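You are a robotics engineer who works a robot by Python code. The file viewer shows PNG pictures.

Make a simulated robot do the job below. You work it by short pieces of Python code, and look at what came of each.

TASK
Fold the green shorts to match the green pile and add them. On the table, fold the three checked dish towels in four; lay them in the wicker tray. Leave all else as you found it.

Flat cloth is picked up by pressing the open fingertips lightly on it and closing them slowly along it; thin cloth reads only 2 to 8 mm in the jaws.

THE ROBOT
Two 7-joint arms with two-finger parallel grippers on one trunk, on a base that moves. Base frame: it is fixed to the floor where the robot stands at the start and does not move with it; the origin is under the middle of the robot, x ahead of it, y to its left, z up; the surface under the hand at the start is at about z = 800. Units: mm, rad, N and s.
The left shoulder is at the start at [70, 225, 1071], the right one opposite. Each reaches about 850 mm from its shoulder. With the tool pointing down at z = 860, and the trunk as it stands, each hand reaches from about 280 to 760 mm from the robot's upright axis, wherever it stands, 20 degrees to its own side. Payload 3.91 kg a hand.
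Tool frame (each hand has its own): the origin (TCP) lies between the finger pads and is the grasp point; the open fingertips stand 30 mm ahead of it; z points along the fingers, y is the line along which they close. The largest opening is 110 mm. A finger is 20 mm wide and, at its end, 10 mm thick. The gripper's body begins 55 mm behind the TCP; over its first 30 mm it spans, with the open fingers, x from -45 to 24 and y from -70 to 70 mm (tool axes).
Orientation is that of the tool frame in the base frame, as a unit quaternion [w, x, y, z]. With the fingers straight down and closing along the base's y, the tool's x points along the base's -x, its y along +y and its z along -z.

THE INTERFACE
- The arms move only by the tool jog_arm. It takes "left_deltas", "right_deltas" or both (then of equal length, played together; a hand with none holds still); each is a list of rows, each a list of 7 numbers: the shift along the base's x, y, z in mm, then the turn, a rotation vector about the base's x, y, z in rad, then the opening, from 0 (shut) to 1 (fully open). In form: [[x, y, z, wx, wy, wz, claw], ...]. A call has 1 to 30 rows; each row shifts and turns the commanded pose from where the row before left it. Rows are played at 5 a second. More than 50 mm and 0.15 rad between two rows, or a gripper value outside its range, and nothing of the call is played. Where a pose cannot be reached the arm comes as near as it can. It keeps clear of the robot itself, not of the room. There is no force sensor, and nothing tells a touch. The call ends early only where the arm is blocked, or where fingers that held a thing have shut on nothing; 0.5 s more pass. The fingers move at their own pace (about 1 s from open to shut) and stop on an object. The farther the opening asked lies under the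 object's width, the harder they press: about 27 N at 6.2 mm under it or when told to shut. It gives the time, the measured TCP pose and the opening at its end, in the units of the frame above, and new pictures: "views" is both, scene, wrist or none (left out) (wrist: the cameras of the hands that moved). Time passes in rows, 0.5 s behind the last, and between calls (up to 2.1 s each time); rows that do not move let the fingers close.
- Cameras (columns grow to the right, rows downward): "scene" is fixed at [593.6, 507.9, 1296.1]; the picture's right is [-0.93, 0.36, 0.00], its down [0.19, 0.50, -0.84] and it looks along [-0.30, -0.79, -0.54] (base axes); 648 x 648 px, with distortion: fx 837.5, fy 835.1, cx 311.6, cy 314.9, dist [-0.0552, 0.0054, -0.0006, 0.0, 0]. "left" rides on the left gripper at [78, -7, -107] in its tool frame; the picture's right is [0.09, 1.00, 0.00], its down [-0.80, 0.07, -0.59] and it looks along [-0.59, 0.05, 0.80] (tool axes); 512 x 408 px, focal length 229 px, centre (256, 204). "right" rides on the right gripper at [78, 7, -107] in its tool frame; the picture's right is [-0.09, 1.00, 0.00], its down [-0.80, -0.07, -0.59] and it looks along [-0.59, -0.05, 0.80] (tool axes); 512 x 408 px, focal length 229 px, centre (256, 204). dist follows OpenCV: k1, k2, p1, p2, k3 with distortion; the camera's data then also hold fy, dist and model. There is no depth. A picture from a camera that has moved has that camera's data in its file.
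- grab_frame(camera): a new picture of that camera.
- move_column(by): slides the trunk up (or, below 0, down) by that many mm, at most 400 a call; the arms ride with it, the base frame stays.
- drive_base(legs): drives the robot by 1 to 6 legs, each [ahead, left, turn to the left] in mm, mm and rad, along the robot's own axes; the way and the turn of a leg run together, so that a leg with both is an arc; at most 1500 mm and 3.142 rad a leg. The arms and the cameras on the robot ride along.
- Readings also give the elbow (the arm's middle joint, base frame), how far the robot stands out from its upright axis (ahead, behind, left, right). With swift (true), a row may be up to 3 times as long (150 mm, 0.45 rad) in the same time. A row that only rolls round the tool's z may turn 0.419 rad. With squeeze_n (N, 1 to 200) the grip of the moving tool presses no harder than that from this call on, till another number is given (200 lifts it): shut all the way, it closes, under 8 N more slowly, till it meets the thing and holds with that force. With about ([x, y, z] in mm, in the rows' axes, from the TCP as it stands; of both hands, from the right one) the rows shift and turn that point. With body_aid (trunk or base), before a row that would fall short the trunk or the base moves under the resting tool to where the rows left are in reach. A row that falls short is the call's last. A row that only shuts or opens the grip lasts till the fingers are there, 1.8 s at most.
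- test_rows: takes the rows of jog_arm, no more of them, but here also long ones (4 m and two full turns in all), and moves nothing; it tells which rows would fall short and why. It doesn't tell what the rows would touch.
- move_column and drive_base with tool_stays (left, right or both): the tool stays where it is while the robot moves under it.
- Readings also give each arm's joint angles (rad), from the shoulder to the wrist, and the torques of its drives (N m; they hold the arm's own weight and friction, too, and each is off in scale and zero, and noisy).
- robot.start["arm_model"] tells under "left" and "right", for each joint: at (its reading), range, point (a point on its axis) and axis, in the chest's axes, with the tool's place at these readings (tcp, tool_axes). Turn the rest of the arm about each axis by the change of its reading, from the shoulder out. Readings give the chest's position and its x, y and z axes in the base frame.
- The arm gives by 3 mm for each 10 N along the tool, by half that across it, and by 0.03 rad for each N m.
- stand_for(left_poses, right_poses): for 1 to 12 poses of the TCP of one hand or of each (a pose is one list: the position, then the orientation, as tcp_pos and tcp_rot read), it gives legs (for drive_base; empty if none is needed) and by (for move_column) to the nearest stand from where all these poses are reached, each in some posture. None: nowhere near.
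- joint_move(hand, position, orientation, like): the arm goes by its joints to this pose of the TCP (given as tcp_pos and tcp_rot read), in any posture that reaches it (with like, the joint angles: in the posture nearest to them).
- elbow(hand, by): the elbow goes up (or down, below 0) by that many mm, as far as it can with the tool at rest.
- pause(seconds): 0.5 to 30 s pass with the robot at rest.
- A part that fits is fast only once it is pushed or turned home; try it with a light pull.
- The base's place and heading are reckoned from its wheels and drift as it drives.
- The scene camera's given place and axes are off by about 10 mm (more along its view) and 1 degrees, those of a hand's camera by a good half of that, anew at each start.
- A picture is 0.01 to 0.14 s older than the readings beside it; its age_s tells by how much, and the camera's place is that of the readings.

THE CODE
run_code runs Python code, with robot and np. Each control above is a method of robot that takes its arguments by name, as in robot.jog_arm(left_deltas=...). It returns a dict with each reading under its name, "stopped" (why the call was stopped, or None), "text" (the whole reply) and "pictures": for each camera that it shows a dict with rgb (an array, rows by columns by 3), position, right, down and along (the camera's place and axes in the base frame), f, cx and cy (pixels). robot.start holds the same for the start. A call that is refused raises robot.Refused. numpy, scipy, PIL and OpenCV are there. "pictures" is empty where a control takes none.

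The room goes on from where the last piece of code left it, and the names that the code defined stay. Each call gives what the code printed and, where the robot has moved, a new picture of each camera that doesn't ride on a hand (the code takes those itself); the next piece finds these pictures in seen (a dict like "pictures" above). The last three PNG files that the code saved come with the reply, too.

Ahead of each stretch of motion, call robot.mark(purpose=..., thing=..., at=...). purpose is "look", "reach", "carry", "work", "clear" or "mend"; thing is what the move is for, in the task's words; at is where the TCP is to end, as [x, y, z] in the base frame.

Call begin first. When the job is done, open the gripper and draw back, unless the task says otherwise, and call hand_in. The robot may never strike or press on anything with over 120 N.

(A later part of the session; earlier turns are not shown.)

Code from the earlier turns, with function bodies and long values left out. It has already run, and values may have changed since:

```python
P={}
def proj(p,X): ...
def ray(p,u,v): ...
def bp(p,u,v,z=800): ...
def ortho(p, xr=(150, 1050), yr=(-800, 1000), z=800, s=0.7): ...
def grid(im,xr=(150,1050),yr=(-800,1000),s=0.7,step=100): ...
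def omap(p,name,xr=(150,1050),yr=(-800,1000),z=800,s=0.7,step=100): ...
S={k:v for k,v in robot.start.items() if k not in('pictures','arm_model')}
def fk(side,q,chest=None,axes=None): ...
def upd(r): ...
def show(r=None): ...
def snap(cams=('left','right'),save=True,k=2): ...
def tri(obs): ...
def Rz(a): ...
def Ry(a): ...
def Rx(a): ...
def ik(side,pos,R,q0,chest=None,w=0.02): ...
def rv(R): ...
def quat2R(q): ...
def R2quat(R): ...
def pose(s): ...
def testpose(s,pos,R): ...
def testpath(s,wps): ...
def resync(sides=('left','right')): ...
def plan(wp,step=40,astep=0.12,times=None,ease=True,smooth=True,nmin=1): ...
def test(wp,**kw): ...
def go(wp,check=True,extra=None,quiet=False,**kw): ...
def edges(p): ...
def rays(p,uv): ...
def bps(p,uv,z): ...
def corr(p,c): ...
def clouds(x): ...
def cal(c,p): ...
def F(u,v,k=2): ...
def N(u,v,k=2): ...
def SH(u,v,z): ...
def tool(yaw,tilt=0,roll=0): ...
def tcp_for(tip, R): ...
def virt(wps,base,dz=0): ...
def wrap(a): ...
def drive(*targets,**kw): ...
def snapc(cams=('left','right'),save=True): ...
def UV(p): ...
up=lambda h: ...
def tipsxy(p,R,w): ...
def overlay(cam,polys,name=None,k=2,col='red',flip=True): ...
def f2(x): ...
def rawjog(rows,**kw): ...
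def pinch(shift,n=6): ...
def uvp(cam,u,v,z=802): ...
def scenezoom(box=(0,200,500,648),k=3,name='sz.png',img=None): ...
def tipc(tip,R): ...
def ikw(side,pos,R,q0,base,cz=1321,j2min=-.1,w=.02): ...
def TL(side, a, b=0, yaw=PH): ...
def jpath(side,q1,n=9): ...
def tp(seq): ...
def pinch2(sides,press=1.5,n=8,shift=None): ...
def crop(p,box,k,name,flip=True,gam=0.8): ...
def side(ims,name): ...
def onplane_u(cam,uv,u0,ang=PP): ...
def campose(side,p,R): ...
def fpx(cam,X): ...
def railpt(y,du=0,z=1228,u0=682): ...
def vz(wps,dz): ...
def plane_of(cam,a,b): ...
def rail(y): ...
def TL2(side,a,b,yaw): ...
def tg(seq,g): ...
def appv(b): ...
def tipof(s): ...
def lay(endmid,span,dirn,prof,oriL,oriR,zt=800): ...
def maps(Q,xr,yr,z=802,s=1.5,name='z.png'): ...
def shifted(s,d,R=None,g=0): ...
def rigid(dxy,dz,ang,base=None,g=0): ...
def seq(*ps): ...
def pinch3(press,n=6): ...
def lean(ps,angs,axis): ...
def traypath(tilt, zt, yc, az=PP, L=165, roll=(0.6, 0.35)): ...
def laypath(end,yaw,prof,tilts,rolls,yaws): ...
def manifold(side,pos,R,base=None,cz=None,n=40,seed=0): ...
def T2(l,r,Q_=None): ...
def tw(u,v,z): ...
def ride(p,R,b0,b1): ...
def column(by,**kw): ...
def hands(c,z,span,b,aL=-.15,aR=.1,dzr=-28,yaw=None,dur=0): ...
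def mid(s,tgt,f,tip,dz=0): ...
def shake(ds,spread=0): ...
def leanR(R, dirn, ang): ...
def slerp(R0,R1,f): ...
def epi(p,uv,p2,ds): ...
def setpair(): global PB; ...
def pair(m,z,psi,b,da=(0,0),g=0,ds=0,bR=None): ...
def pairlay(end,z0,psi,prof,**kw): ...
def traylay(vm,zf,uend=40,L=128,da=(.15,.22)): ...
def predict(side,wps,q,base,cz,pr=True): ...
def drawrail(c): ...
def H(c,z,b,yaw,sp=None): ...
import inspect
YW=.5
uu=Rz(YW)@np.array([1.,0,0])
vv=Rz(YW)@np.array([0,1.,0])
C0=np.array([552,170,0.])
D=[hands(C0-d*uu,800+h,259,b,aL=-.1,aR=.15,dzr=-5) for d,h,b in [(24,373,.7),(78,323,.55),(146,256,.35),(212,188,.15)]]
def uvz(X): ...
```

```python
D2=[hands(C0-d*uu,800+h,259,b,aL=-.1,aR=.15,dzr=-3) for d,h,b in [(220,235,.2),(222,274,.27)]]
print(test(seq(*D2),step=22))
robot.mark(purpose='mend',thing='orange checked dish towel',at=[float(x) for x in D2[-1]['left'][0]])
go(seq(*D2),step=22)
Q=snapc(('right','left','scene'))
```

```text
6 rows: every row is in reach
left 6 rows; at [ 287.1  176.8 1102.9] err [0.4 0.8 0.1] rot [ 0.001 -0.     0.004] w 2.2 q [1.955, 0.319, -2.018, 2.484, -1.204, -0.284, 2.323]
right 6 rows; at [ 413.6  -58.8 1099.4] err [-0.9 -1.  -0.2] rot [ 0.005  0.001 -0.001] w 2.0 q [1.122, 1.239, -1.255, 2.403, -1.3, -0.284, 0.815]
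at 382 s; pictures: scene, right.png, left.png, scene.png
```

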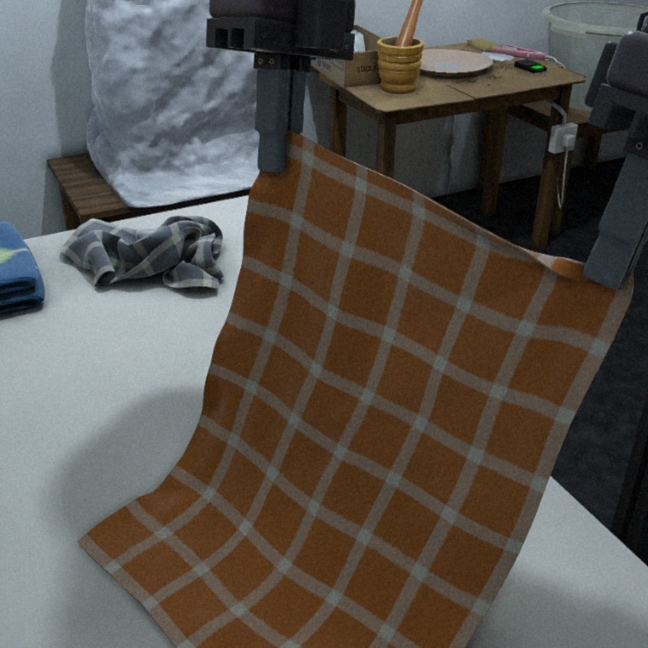

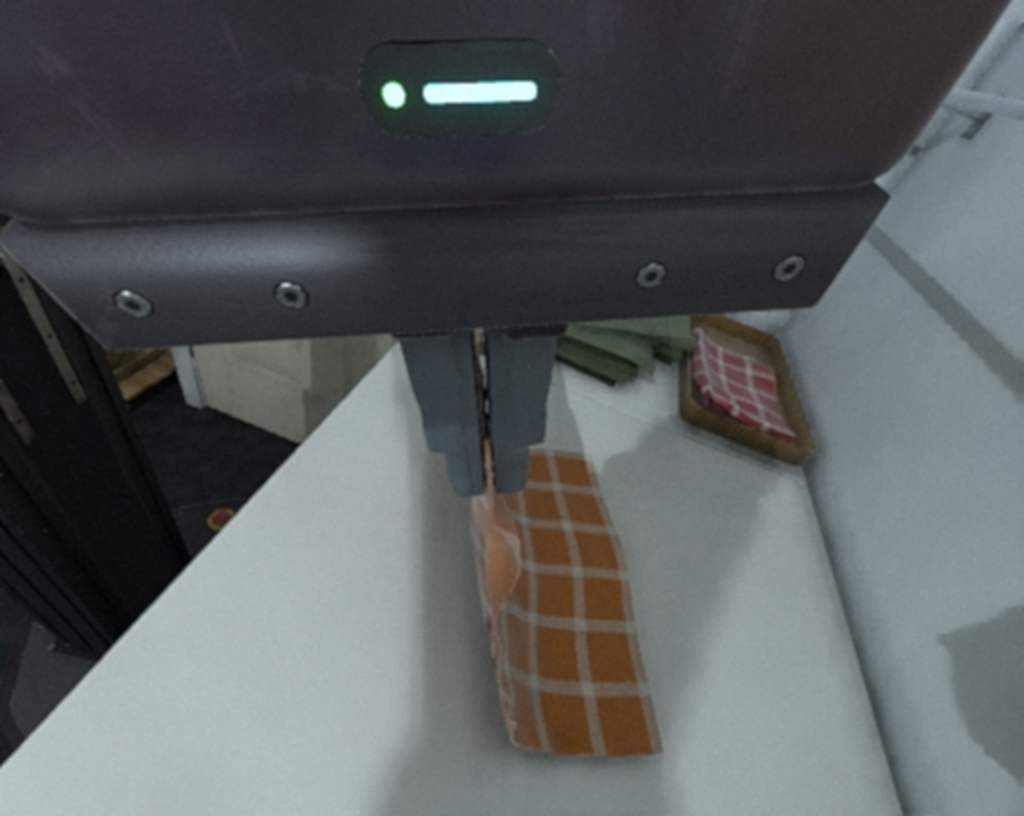

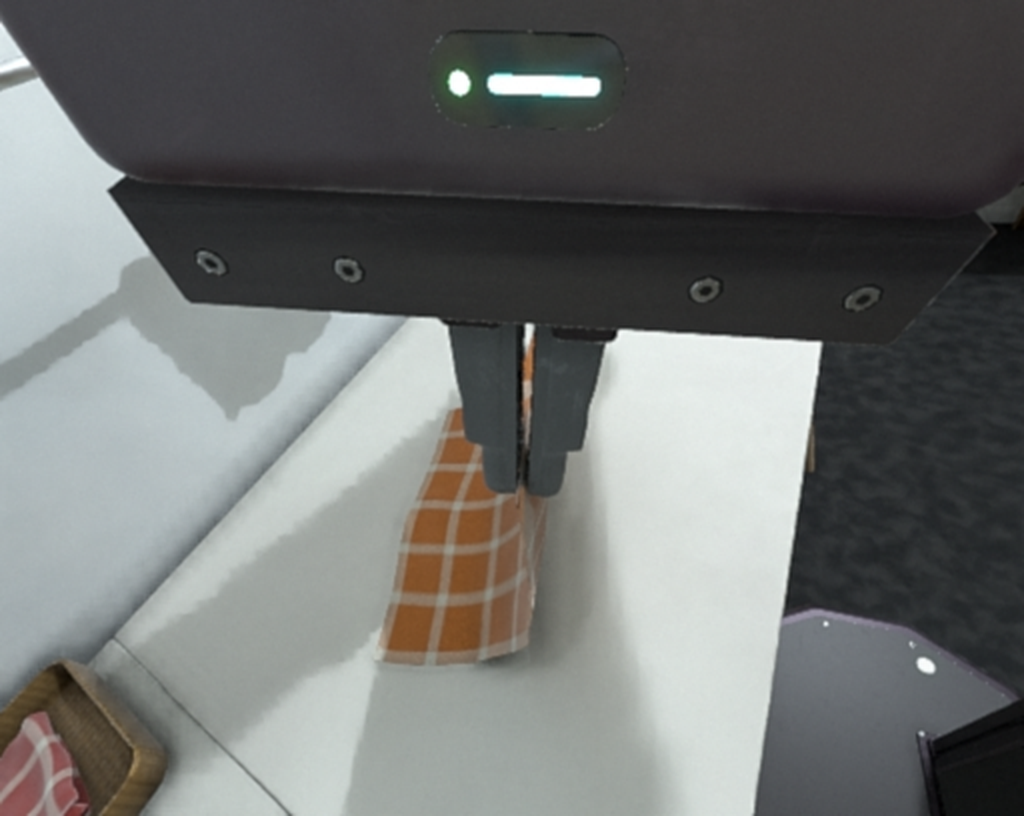

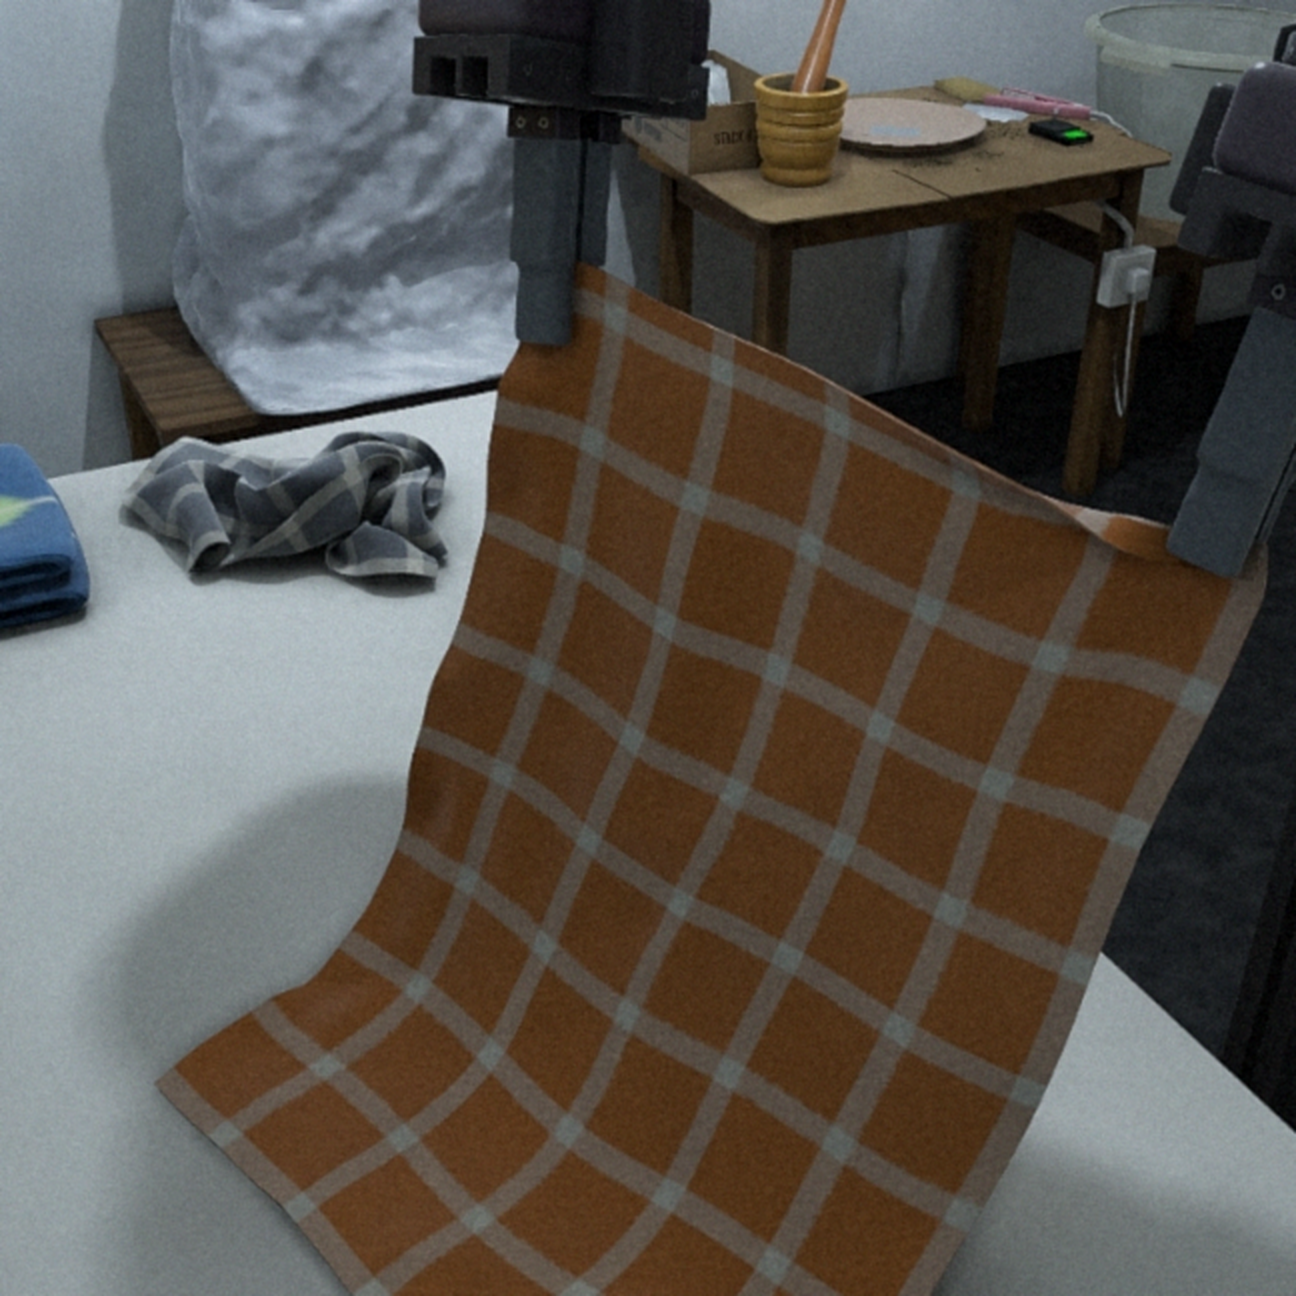

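```python
Bs=bp(Q['left'],*F(375,659),z=801.5); Bp=bp(Q['right'],*F(662,753),z=801.5)
print(Bs.round(1),Bp.round(1),uvz(Bs),uvz(Bp),np.linalg.norm(Bs-Bp))
print(T2((375,659),(585,454)),T2((450,410),(662,753)), bp(Q['scene'],77.5,542,z=801.5))
crop(P['left'],(420,380,680,620),4,'a.png'); crop(P['right'],(380,380,640,620),4,'b.png')
# stripe crossings: positions on the hanging part
for s,px in [('R tip vs stripes',[(612,318),(594,440),(570,560)]),('L',[(1197,695),(1127,832)])]: pass
print(proj(Q['scene'],tipof('right'))[0]*2,proj(Q['scene'],tipof('left'))[0]*2)
scenezoom((220,100,380,260),7,'c.png',img=P['scene'])
```

```text
[478.  270.2 801.5] [612.5   4.3 801.5] [-17. 123. 802.] [ -26. -174.  802.] 298.0364834535482
(array([475.7, 269.2, 801.3]), [array([-1.3, -0.2]), array([-0.9,  0.2])]) (array([613.8,   5.4, 798.2]), [array([0.1, 0. ]), array([ 0.2, -0.1])]) [611.181   0.237 801.5  ]
[558.801 341.412] [1227.715  559.782]
at 382 s; pictures: a.png, b.png, c.png
```

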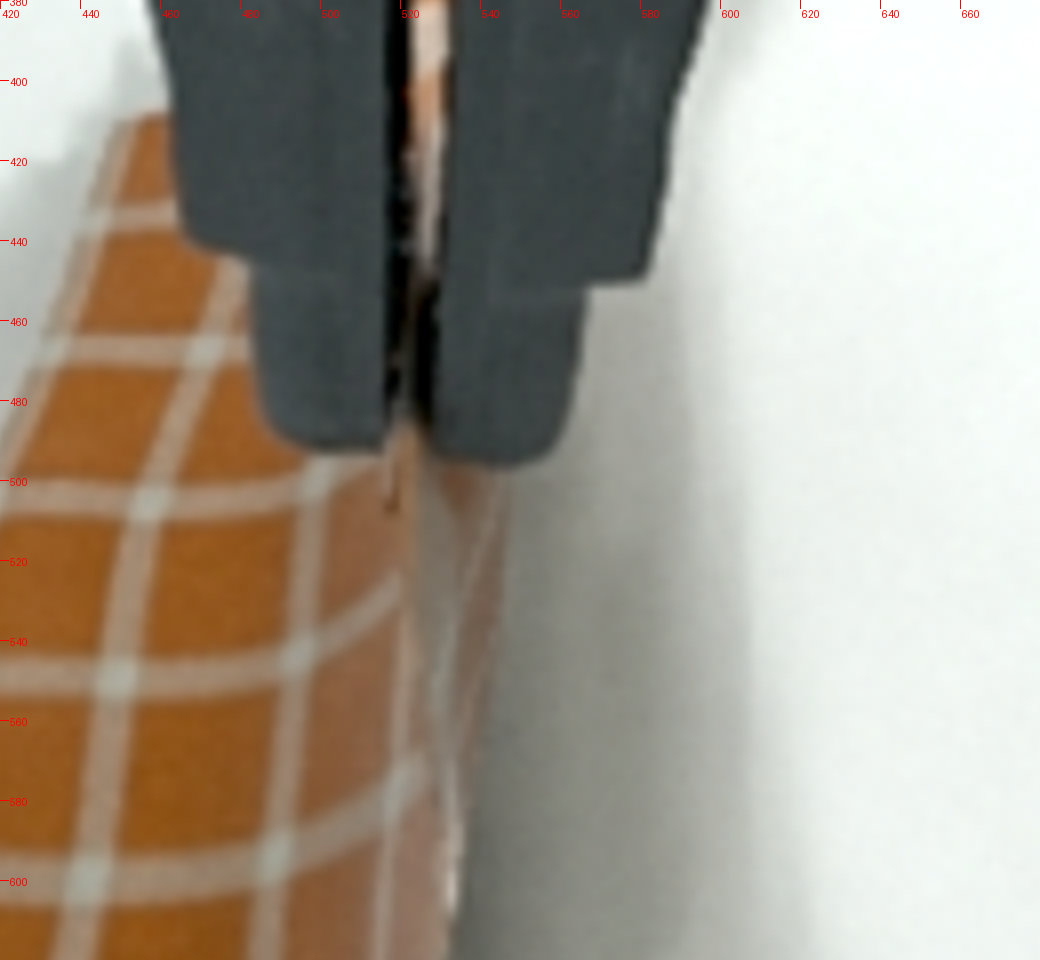

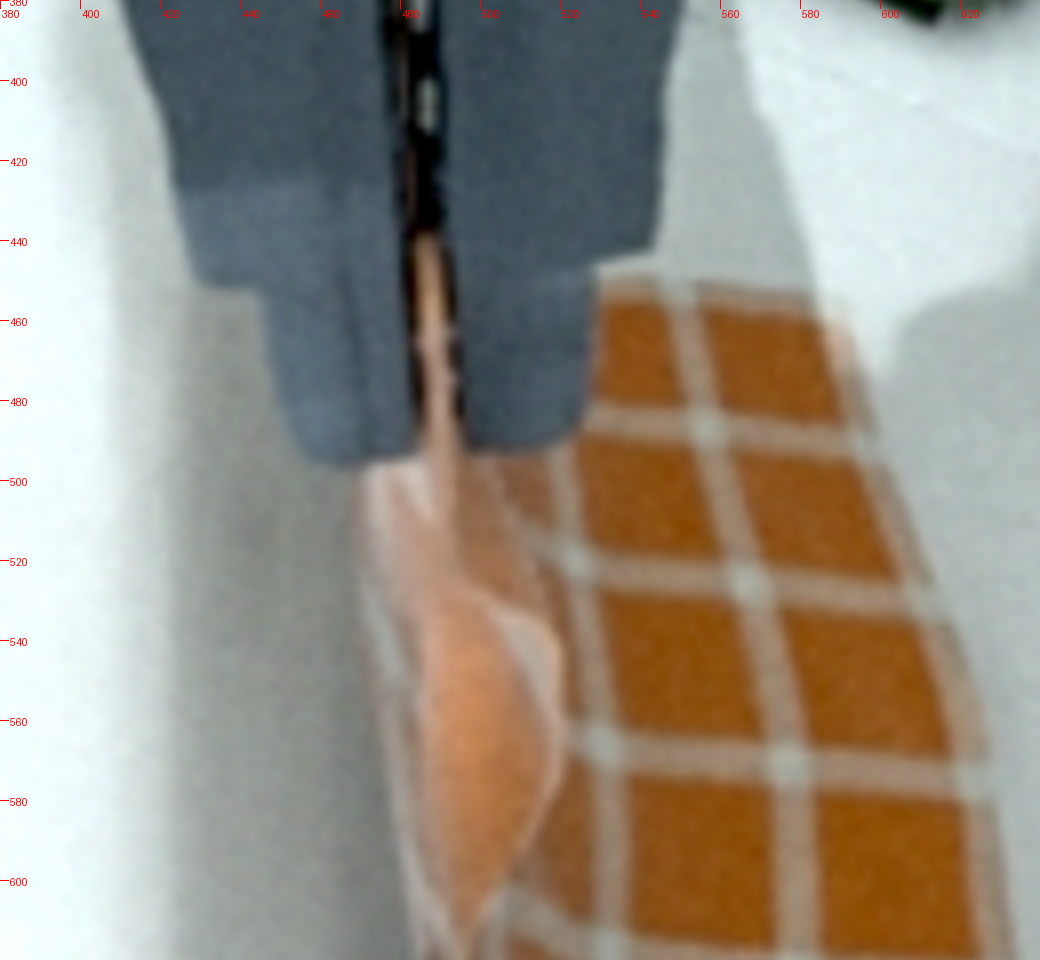

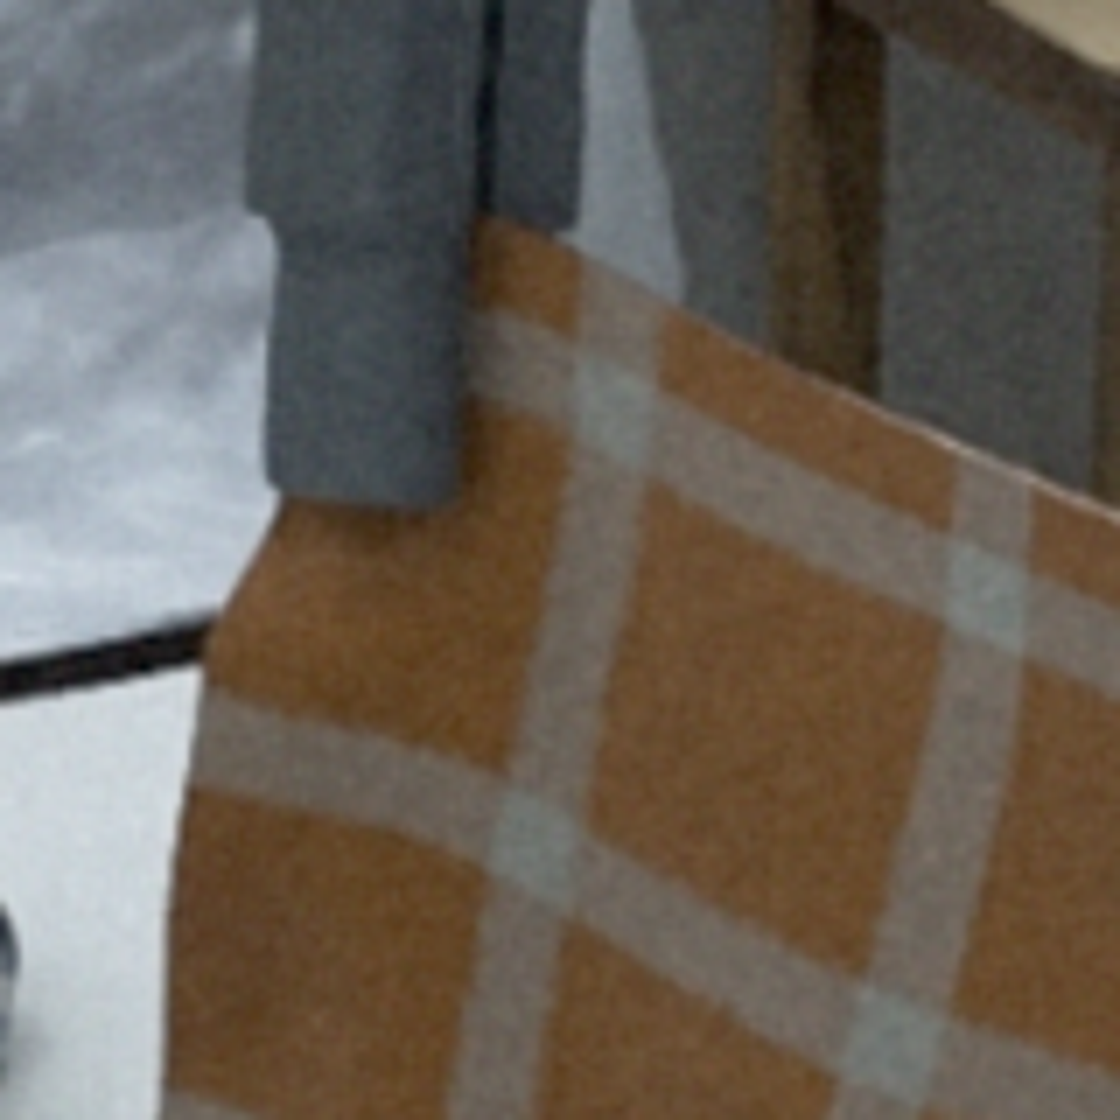

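```python
YT=.468; ut=Rz(YT)@np.array([1.,0,0]); vt=Rz(YT)@np.array([0,1.,0])
EL=Bs-19*ut-21*vt; ER=Bp-31*ut+16*vt; print(EL,ER,np.linalg.norm(EL-ER))
def foldpt(d,h,b,g=0,k=1.):
    RL=TL2('left',-.1,b,YT); RR=TL2('right',.15,b,YT)
    # k: share of the depth difference that lies along u (rest along z)
    dd=6*(1-k)
    l=np.r_[(EL-(d+dd)*ut)[:2],800+h+dd*.7]; r=np.r_[(ER-(d-dd)*ut)[:2],800+h-dd*.7]
    return {'left':(tipc(l,RL),RL,g),'right':(tipc(r,RR),RR,g)}
F1=[foldpt(198,232,.2,k=0),foldpt(196,192,.14,k=0),foldpt(132,168,.05,k=.3),foldpt(66,123,0,k=.6),foldpt(22,60,-.05,k=.9),foldpt(0,13,-.08)]
for f in F1: print(uvz(f['left'][0]+30*f['left'][1][:,2]),uvz(f['right'][0]+30*f['right'][1][:,2]))
print(test(seq(*F1),step=25))
```

```text
[470.523 242.928 801.5  ] [577.64    4.584 801.5  ] 261.30841928858325
[-240.  110. 1036.] [-249. -151. 1028.]
[-238.  110.  996.] [-247. -151.  988.]
[-173.  107.  971.] [-185. -153.  965.]
[-105.  105.  925.] [-120. -155.  921.]
[-59. 104. 860.] [ -78. -157.  860.]
[-37. 103. 813.] [ -57. -157.  813.]
17 rows: every row is in reach
at 382 s; pictures: scene
```

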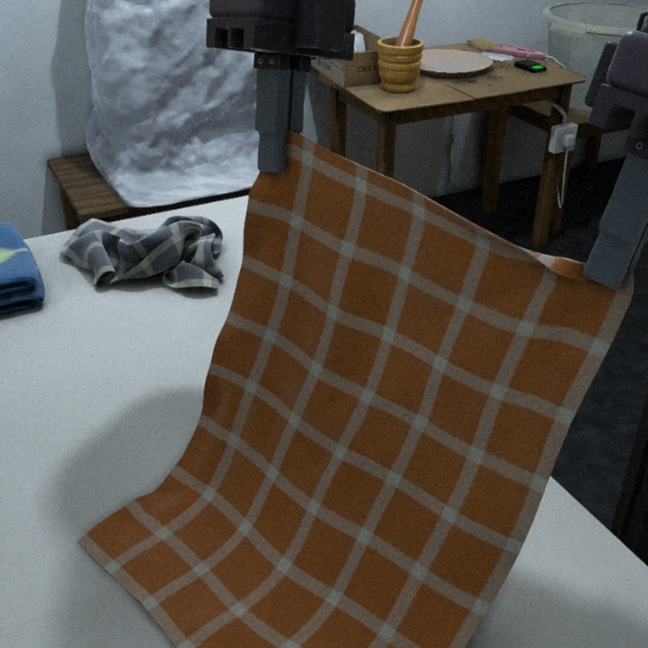

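```python
robot.mark(purpose='work',thing='orange checked dish towel',at=[float(x) for x in F1[-1]['left'][0]])
go(seq(*F1[:5]),step=25)
Q=snapc(('right','left','scene'))
```

```text
left 15 rows; at [449.4 236.4 890. ] err [-0.9  0.3 -0.2] rot [ 0.004 -0.004 -0.002] w 2.2 q [1.419, 0.326, -2.192, 1.391, -0.803, 0.035, 1.307]
right 15 rows; at [561.5  -9.2 888.7] err [-0.4 -0.8 -0.5] rot [ 0.003  0.001 -0.001] w 2.0 q [1.052, 0.518, -1.492, 1.075, -1.187, -0.14, 0.276]
at 385 s; pictures: scene, right.png, left.png, scene.png
```

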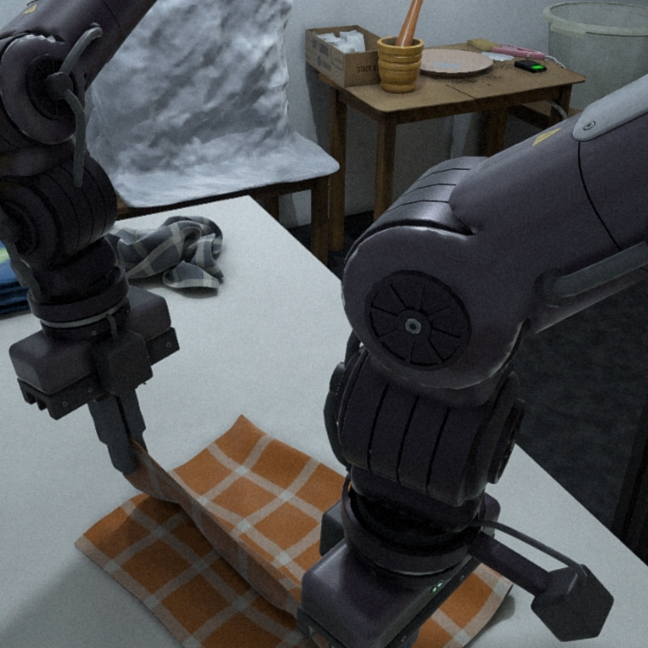

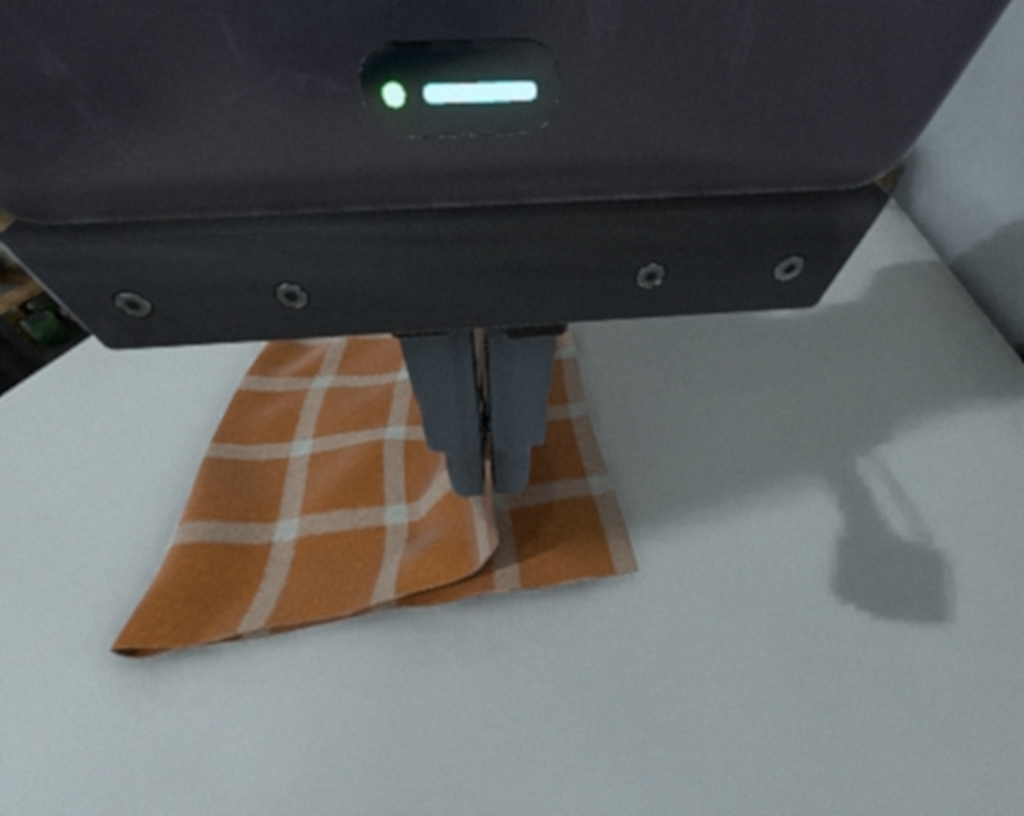

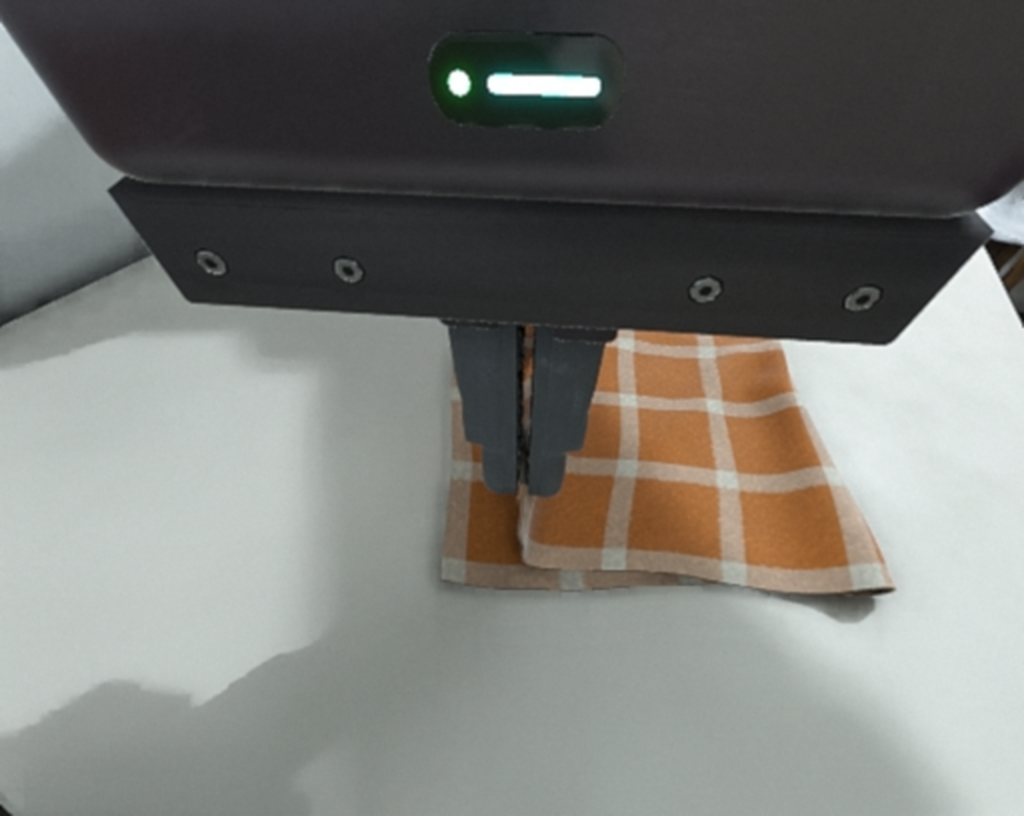

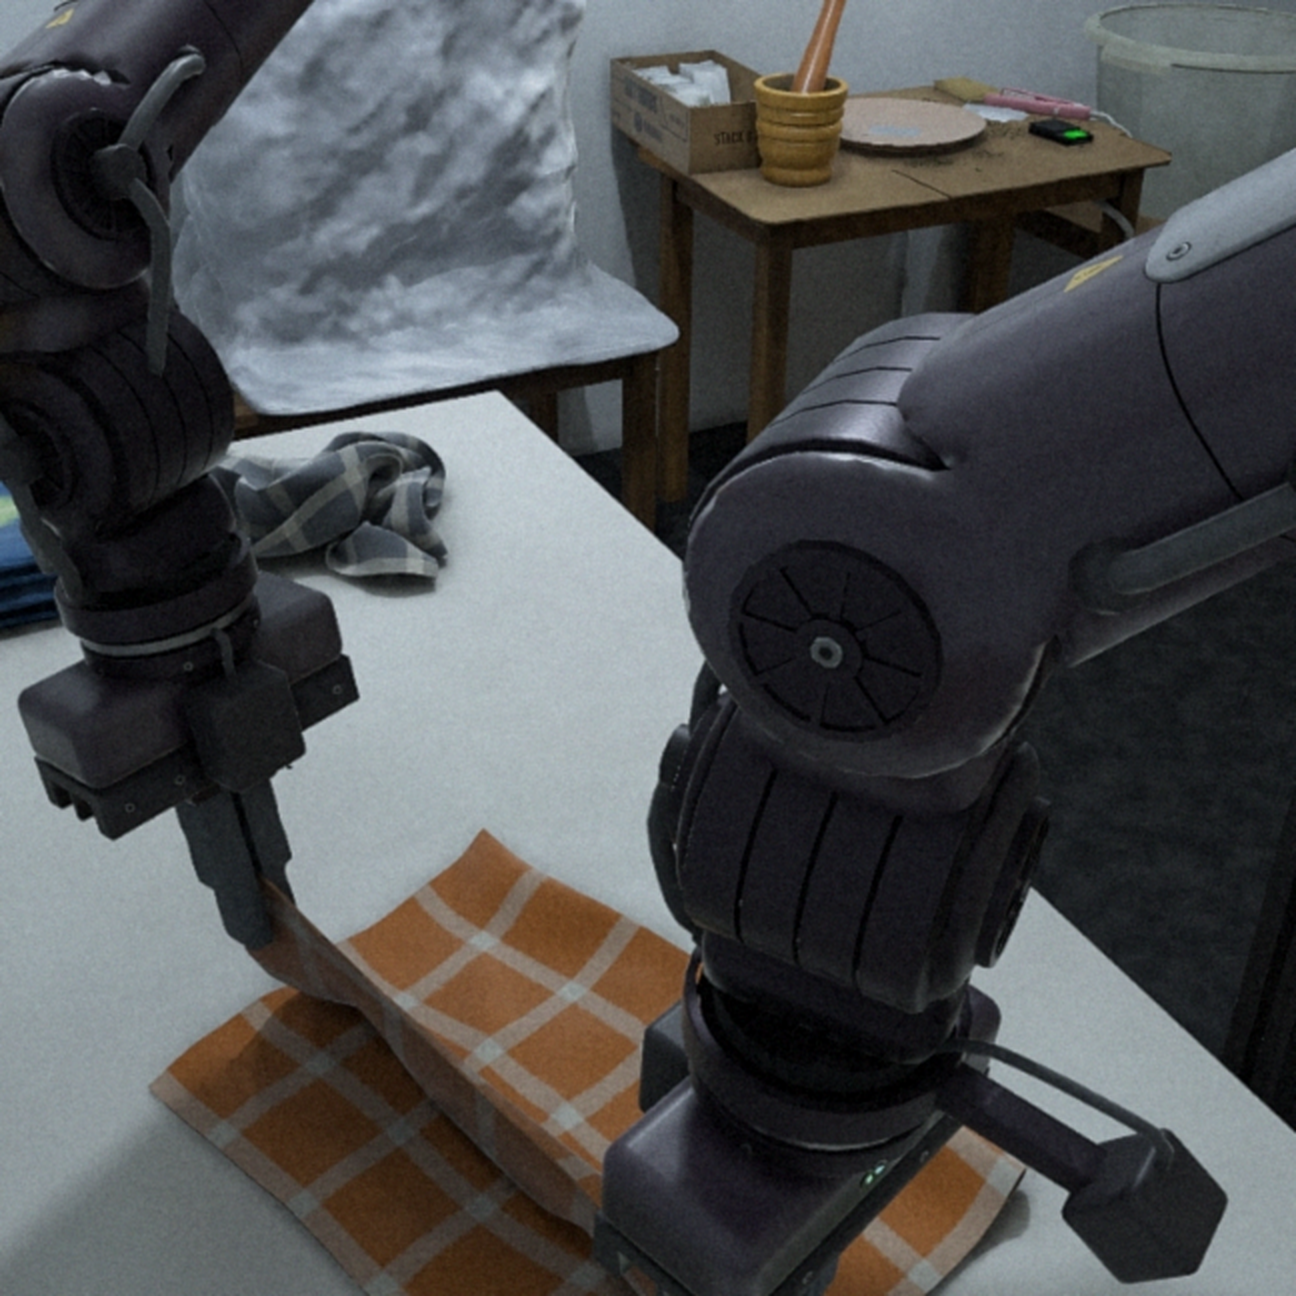

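```python
Bs2=bp(Q['left'],*F(441,579),z=801.5); Bp2=bp(Q['right'],*F(637,570),z=801.5); print(Bs2.round(1),Bp2.round(1),(Bs2-Bs).round(1),(Bp2-Bp).round(1))
print(bp(Q['left'],*F(893,592),z=808).round(1),bp(Q['right'],*F(113,651),z=808).round(1))
EL=Bs2-24*ut-21*vt; ER=Bp2-36*ut+16*vt; print(EL,ER,np.linalg.norm(EL-ER))
f_end=foldpt(0,13,-.08)
print(test(seq(f_end),step=20))
```

```text
[466.3 262.9 801.5] [615.1   5.5 801.5] [-11.7  -7.3   0. ] [2.6 1.2 0. ]
[310.1 168.8 808. ] [442.1 -92.8 808. ]
[454.368 233.355 801.5  ] [575.73    3.513 801.5  ] 259.9147582765085
4 rows: every row is in reach
at 385 s; pictures: scene
```

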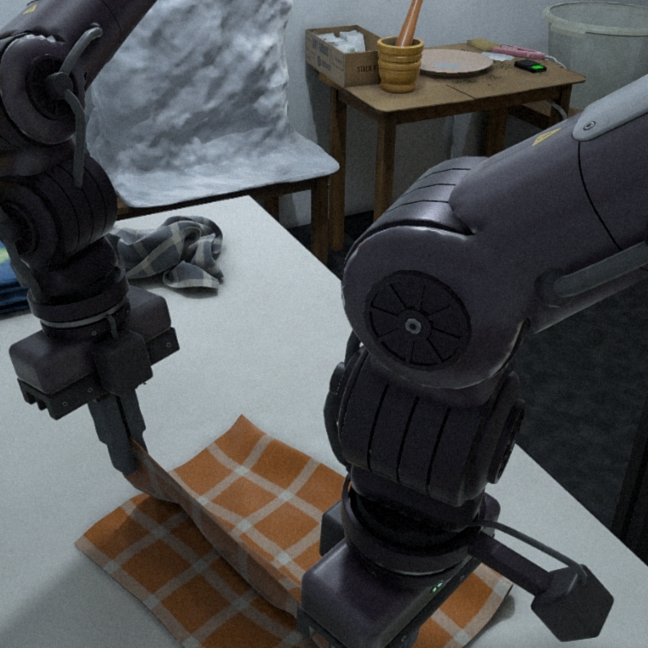

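```python
def uvpt(ul,hl,ur,hr,b,vl=106,vr=-154,g=0):
    RL=TL2('left',-.1,b,YW); RR=TL2('right',.15,b,YW)
    l=C0+ul*uu+vl*vv+up(800+hl); r=C0+ur*uu+vr*vv+up(800+hr)
    return {'left':(tipc(l,RL),RL,g),'right':(tipc(r,RR),RR,g)}
print(uvz(Bs2),uvz(Bp2),uvz(EL),uvz(ER))
BK=[uvpt(-115,135,-122,125,0),uvpt(-185,188,-185,175,.08),uvpt(-243,193,-240,186,.14),uvpt(-268,168,-262,168,.17)]
print(test(seq(*BK),step=30))
for s in ('left','right'): print(s,predict(s,[b[s] for b in BK],S[s+'_joint angles'],S['robot x, y, heading'],S['chest position'][2]))
```

```text
[-31. 123. 802.] [ -24. -175.  802.] [-55. 102. 802.] [ -59. -157.  802.]
11 rows: every row is in reach
left [399. 211. 965.] [ 1.56  0.44 -2.13  1.77 -0.92 -0.11  1.53] 0.0 [ 267.  445. 1379.]
left [ 335.  176. 1018.] [ 1.65  0.43 -2.08  2.1  -1.04 -0.27  1.83] 0.0 [ 267.  444. 1406.]
left [ 283.  147. 1023.] [ 1.63  0.3  -2.07  2.25 -1.13 -0.42  2.1 ] 0.0 [ 289.  411. 1400.]
left [260. 135. 997.] [ 1.55  0.2  -2.12  2.23 -1.15 -0.54  2.19] 0.0 [ 302.  384. 1376.]
left [[ 266.772  444.664 1379.368]
 [ 267.338  443.791 1405.752]
 [ 288.732  410.982 1400.313]
 [ 301.663  384.097 1376.268]]
right [521. -28. 955.] [ 1.08  0.74 -1.44  1.49 -1.27 -0.2   0.43] 0.0 [ 392. -297. 1284.]
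right [ 464.  -59. 1005.] [ 1.06  1.01 -1.39  1.93 -1.26 -0.26  0.58] 0.0 [ 356. -365. 1309.]
right [ 414.  -86. 1015.] [ 1.    1.21 -1.4   2.18 -1.16 -0.33  0.59] 0.0 [ 316. -407. 1328.]
right [394. -97. 997.] [ 0.93  1.28 -1.44  2.23 -1.03 -0.4   0.52] 0.0 [ 298. -420. 1332.]
right [[ 392.389 -297.382 1283.527]
 [ 356.111 -364.623 1309.114]
 [ 316.141 -406.953 1328.462]
 [ 297.791 -420.262 1332.211]]
at 385 s; pictures: scene
```

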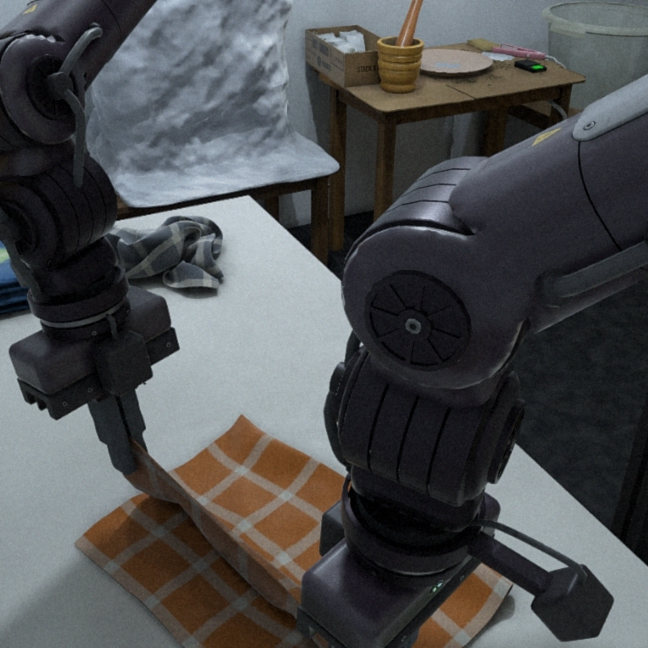

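```python
for n,px,z in [('L low s1',(453,572),802),('L low s2',(571,581),802),('L top a',(868,578),812),('L top b',(733,573),808),('L top c',(614,560),812),('L a c1',(822,478),808),('L b c1',(727,480),806),('L c c1',(626,468),812)]:
    print(n,uvz(bp(Q['left'],*F(*px),z=z)))
for n,px,z in [('R low s1',(622,560),802),('R low s2',(508,580),802),('R top a',(253,625),808),('R top b',(385,592),810),('R a c5',(287,530),806),('R b c5',(397,514),808)]:
    print(n,uvz(bp(Q['right'],*F(*px),z=z)))
for l,r in [((728,480),(335,345)),((714,406),(322,381)),((705,352),(302,446))]: pass
print(T2((705,353),(303,446)),T2((714,406),(322,382)),T2((626,401),(402,378)),T2((626,345),(395,433)))
crop(P['left'],(420,330,920,640),2,'a.png'); crop(P['right'],(100,330,660,680),2,'b.png')
```

```text
L low s1 [-35. 120. 802.]
L low s2 [-84. 119. 802.]
L top a [-202.  112.  812.]
L top b [-149.  113.  808.]
L top c [-99. 113. 812.]
L a c1 [-205.   61.  808.]
L b c1 [-159.   65.  806.]
L c c1 [-109.   68.  812.]
R low s1 [ -28. -170.  802.]
R low s2 [ -76. -171.  802.]
R top a [-172. -176.  808.]
R top b [-123. -172.  810.]
R a c5 [-170. -135.  806.]
R b c5 [-121. -136.  808.]
(array([418. ,  27.3, 780.1]), [array([-0.5,  0.1]), array([-0.6, -0.1])]) (array([396.8,  76.6, 782.7]), [array([-2. ,  0.5]), array([-1.8, -0.5])]) (array([444.5, 100.9, 778.9]), [array([-2.3,  0.2]), array([-2.2, -0.2])]) (array([466.9,  53.4, 781.2]), [array([-0.9,  0.1]), array([-1.1, -0.1])])
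at 385 s; pictures: a.png, b.png
```

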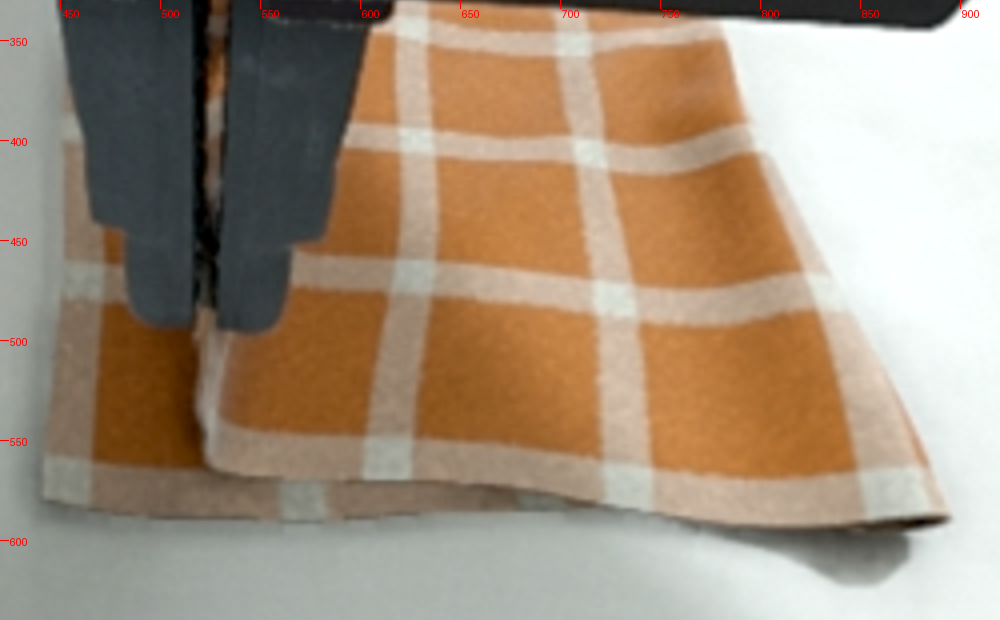

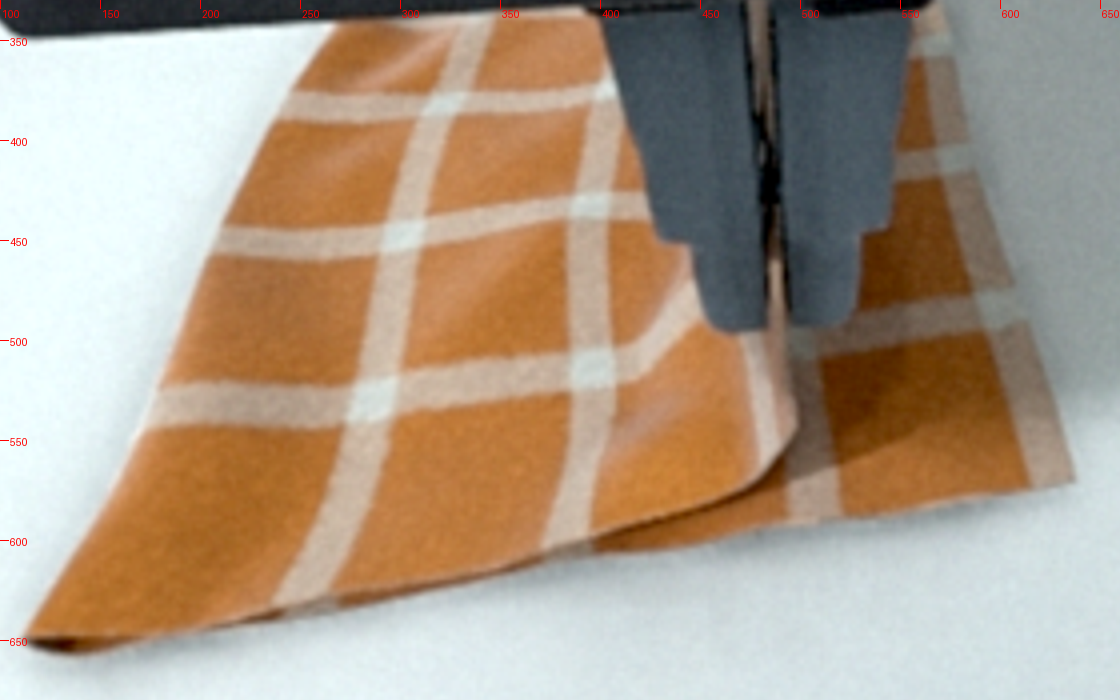

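```python
BK[-1]=uvpt(-272,165,-268,163,.17)
robot.mark(purpose='mend',thing='orange checked dish towel',at=[float(x) for x in BK[-1]['left'][0]])
go(seq(*BK),step=30)
Q=snapc(('right','left','scene'))
```

```text
left 11 rows; at [256.6 132.6 994.4] err [-0.  -0.2 -0. ] rot [-0.     0.002  0.004] w 2.2 q [1.534, 0.188, -2.122, 2.244, -1.166, -0.562, 2.234]
right 11 rows; at [ 388.  -100.9  992. ] err [-0.4 -0.9 -0.2] rot [ 0.     0.012 -0.002] w 2.0 q [0.871, 1.304, -1.408, 2.251, -1.019, -0.414, 0.51]
at 389 s; pictures: scene, right.png, left.png, scene.png
```

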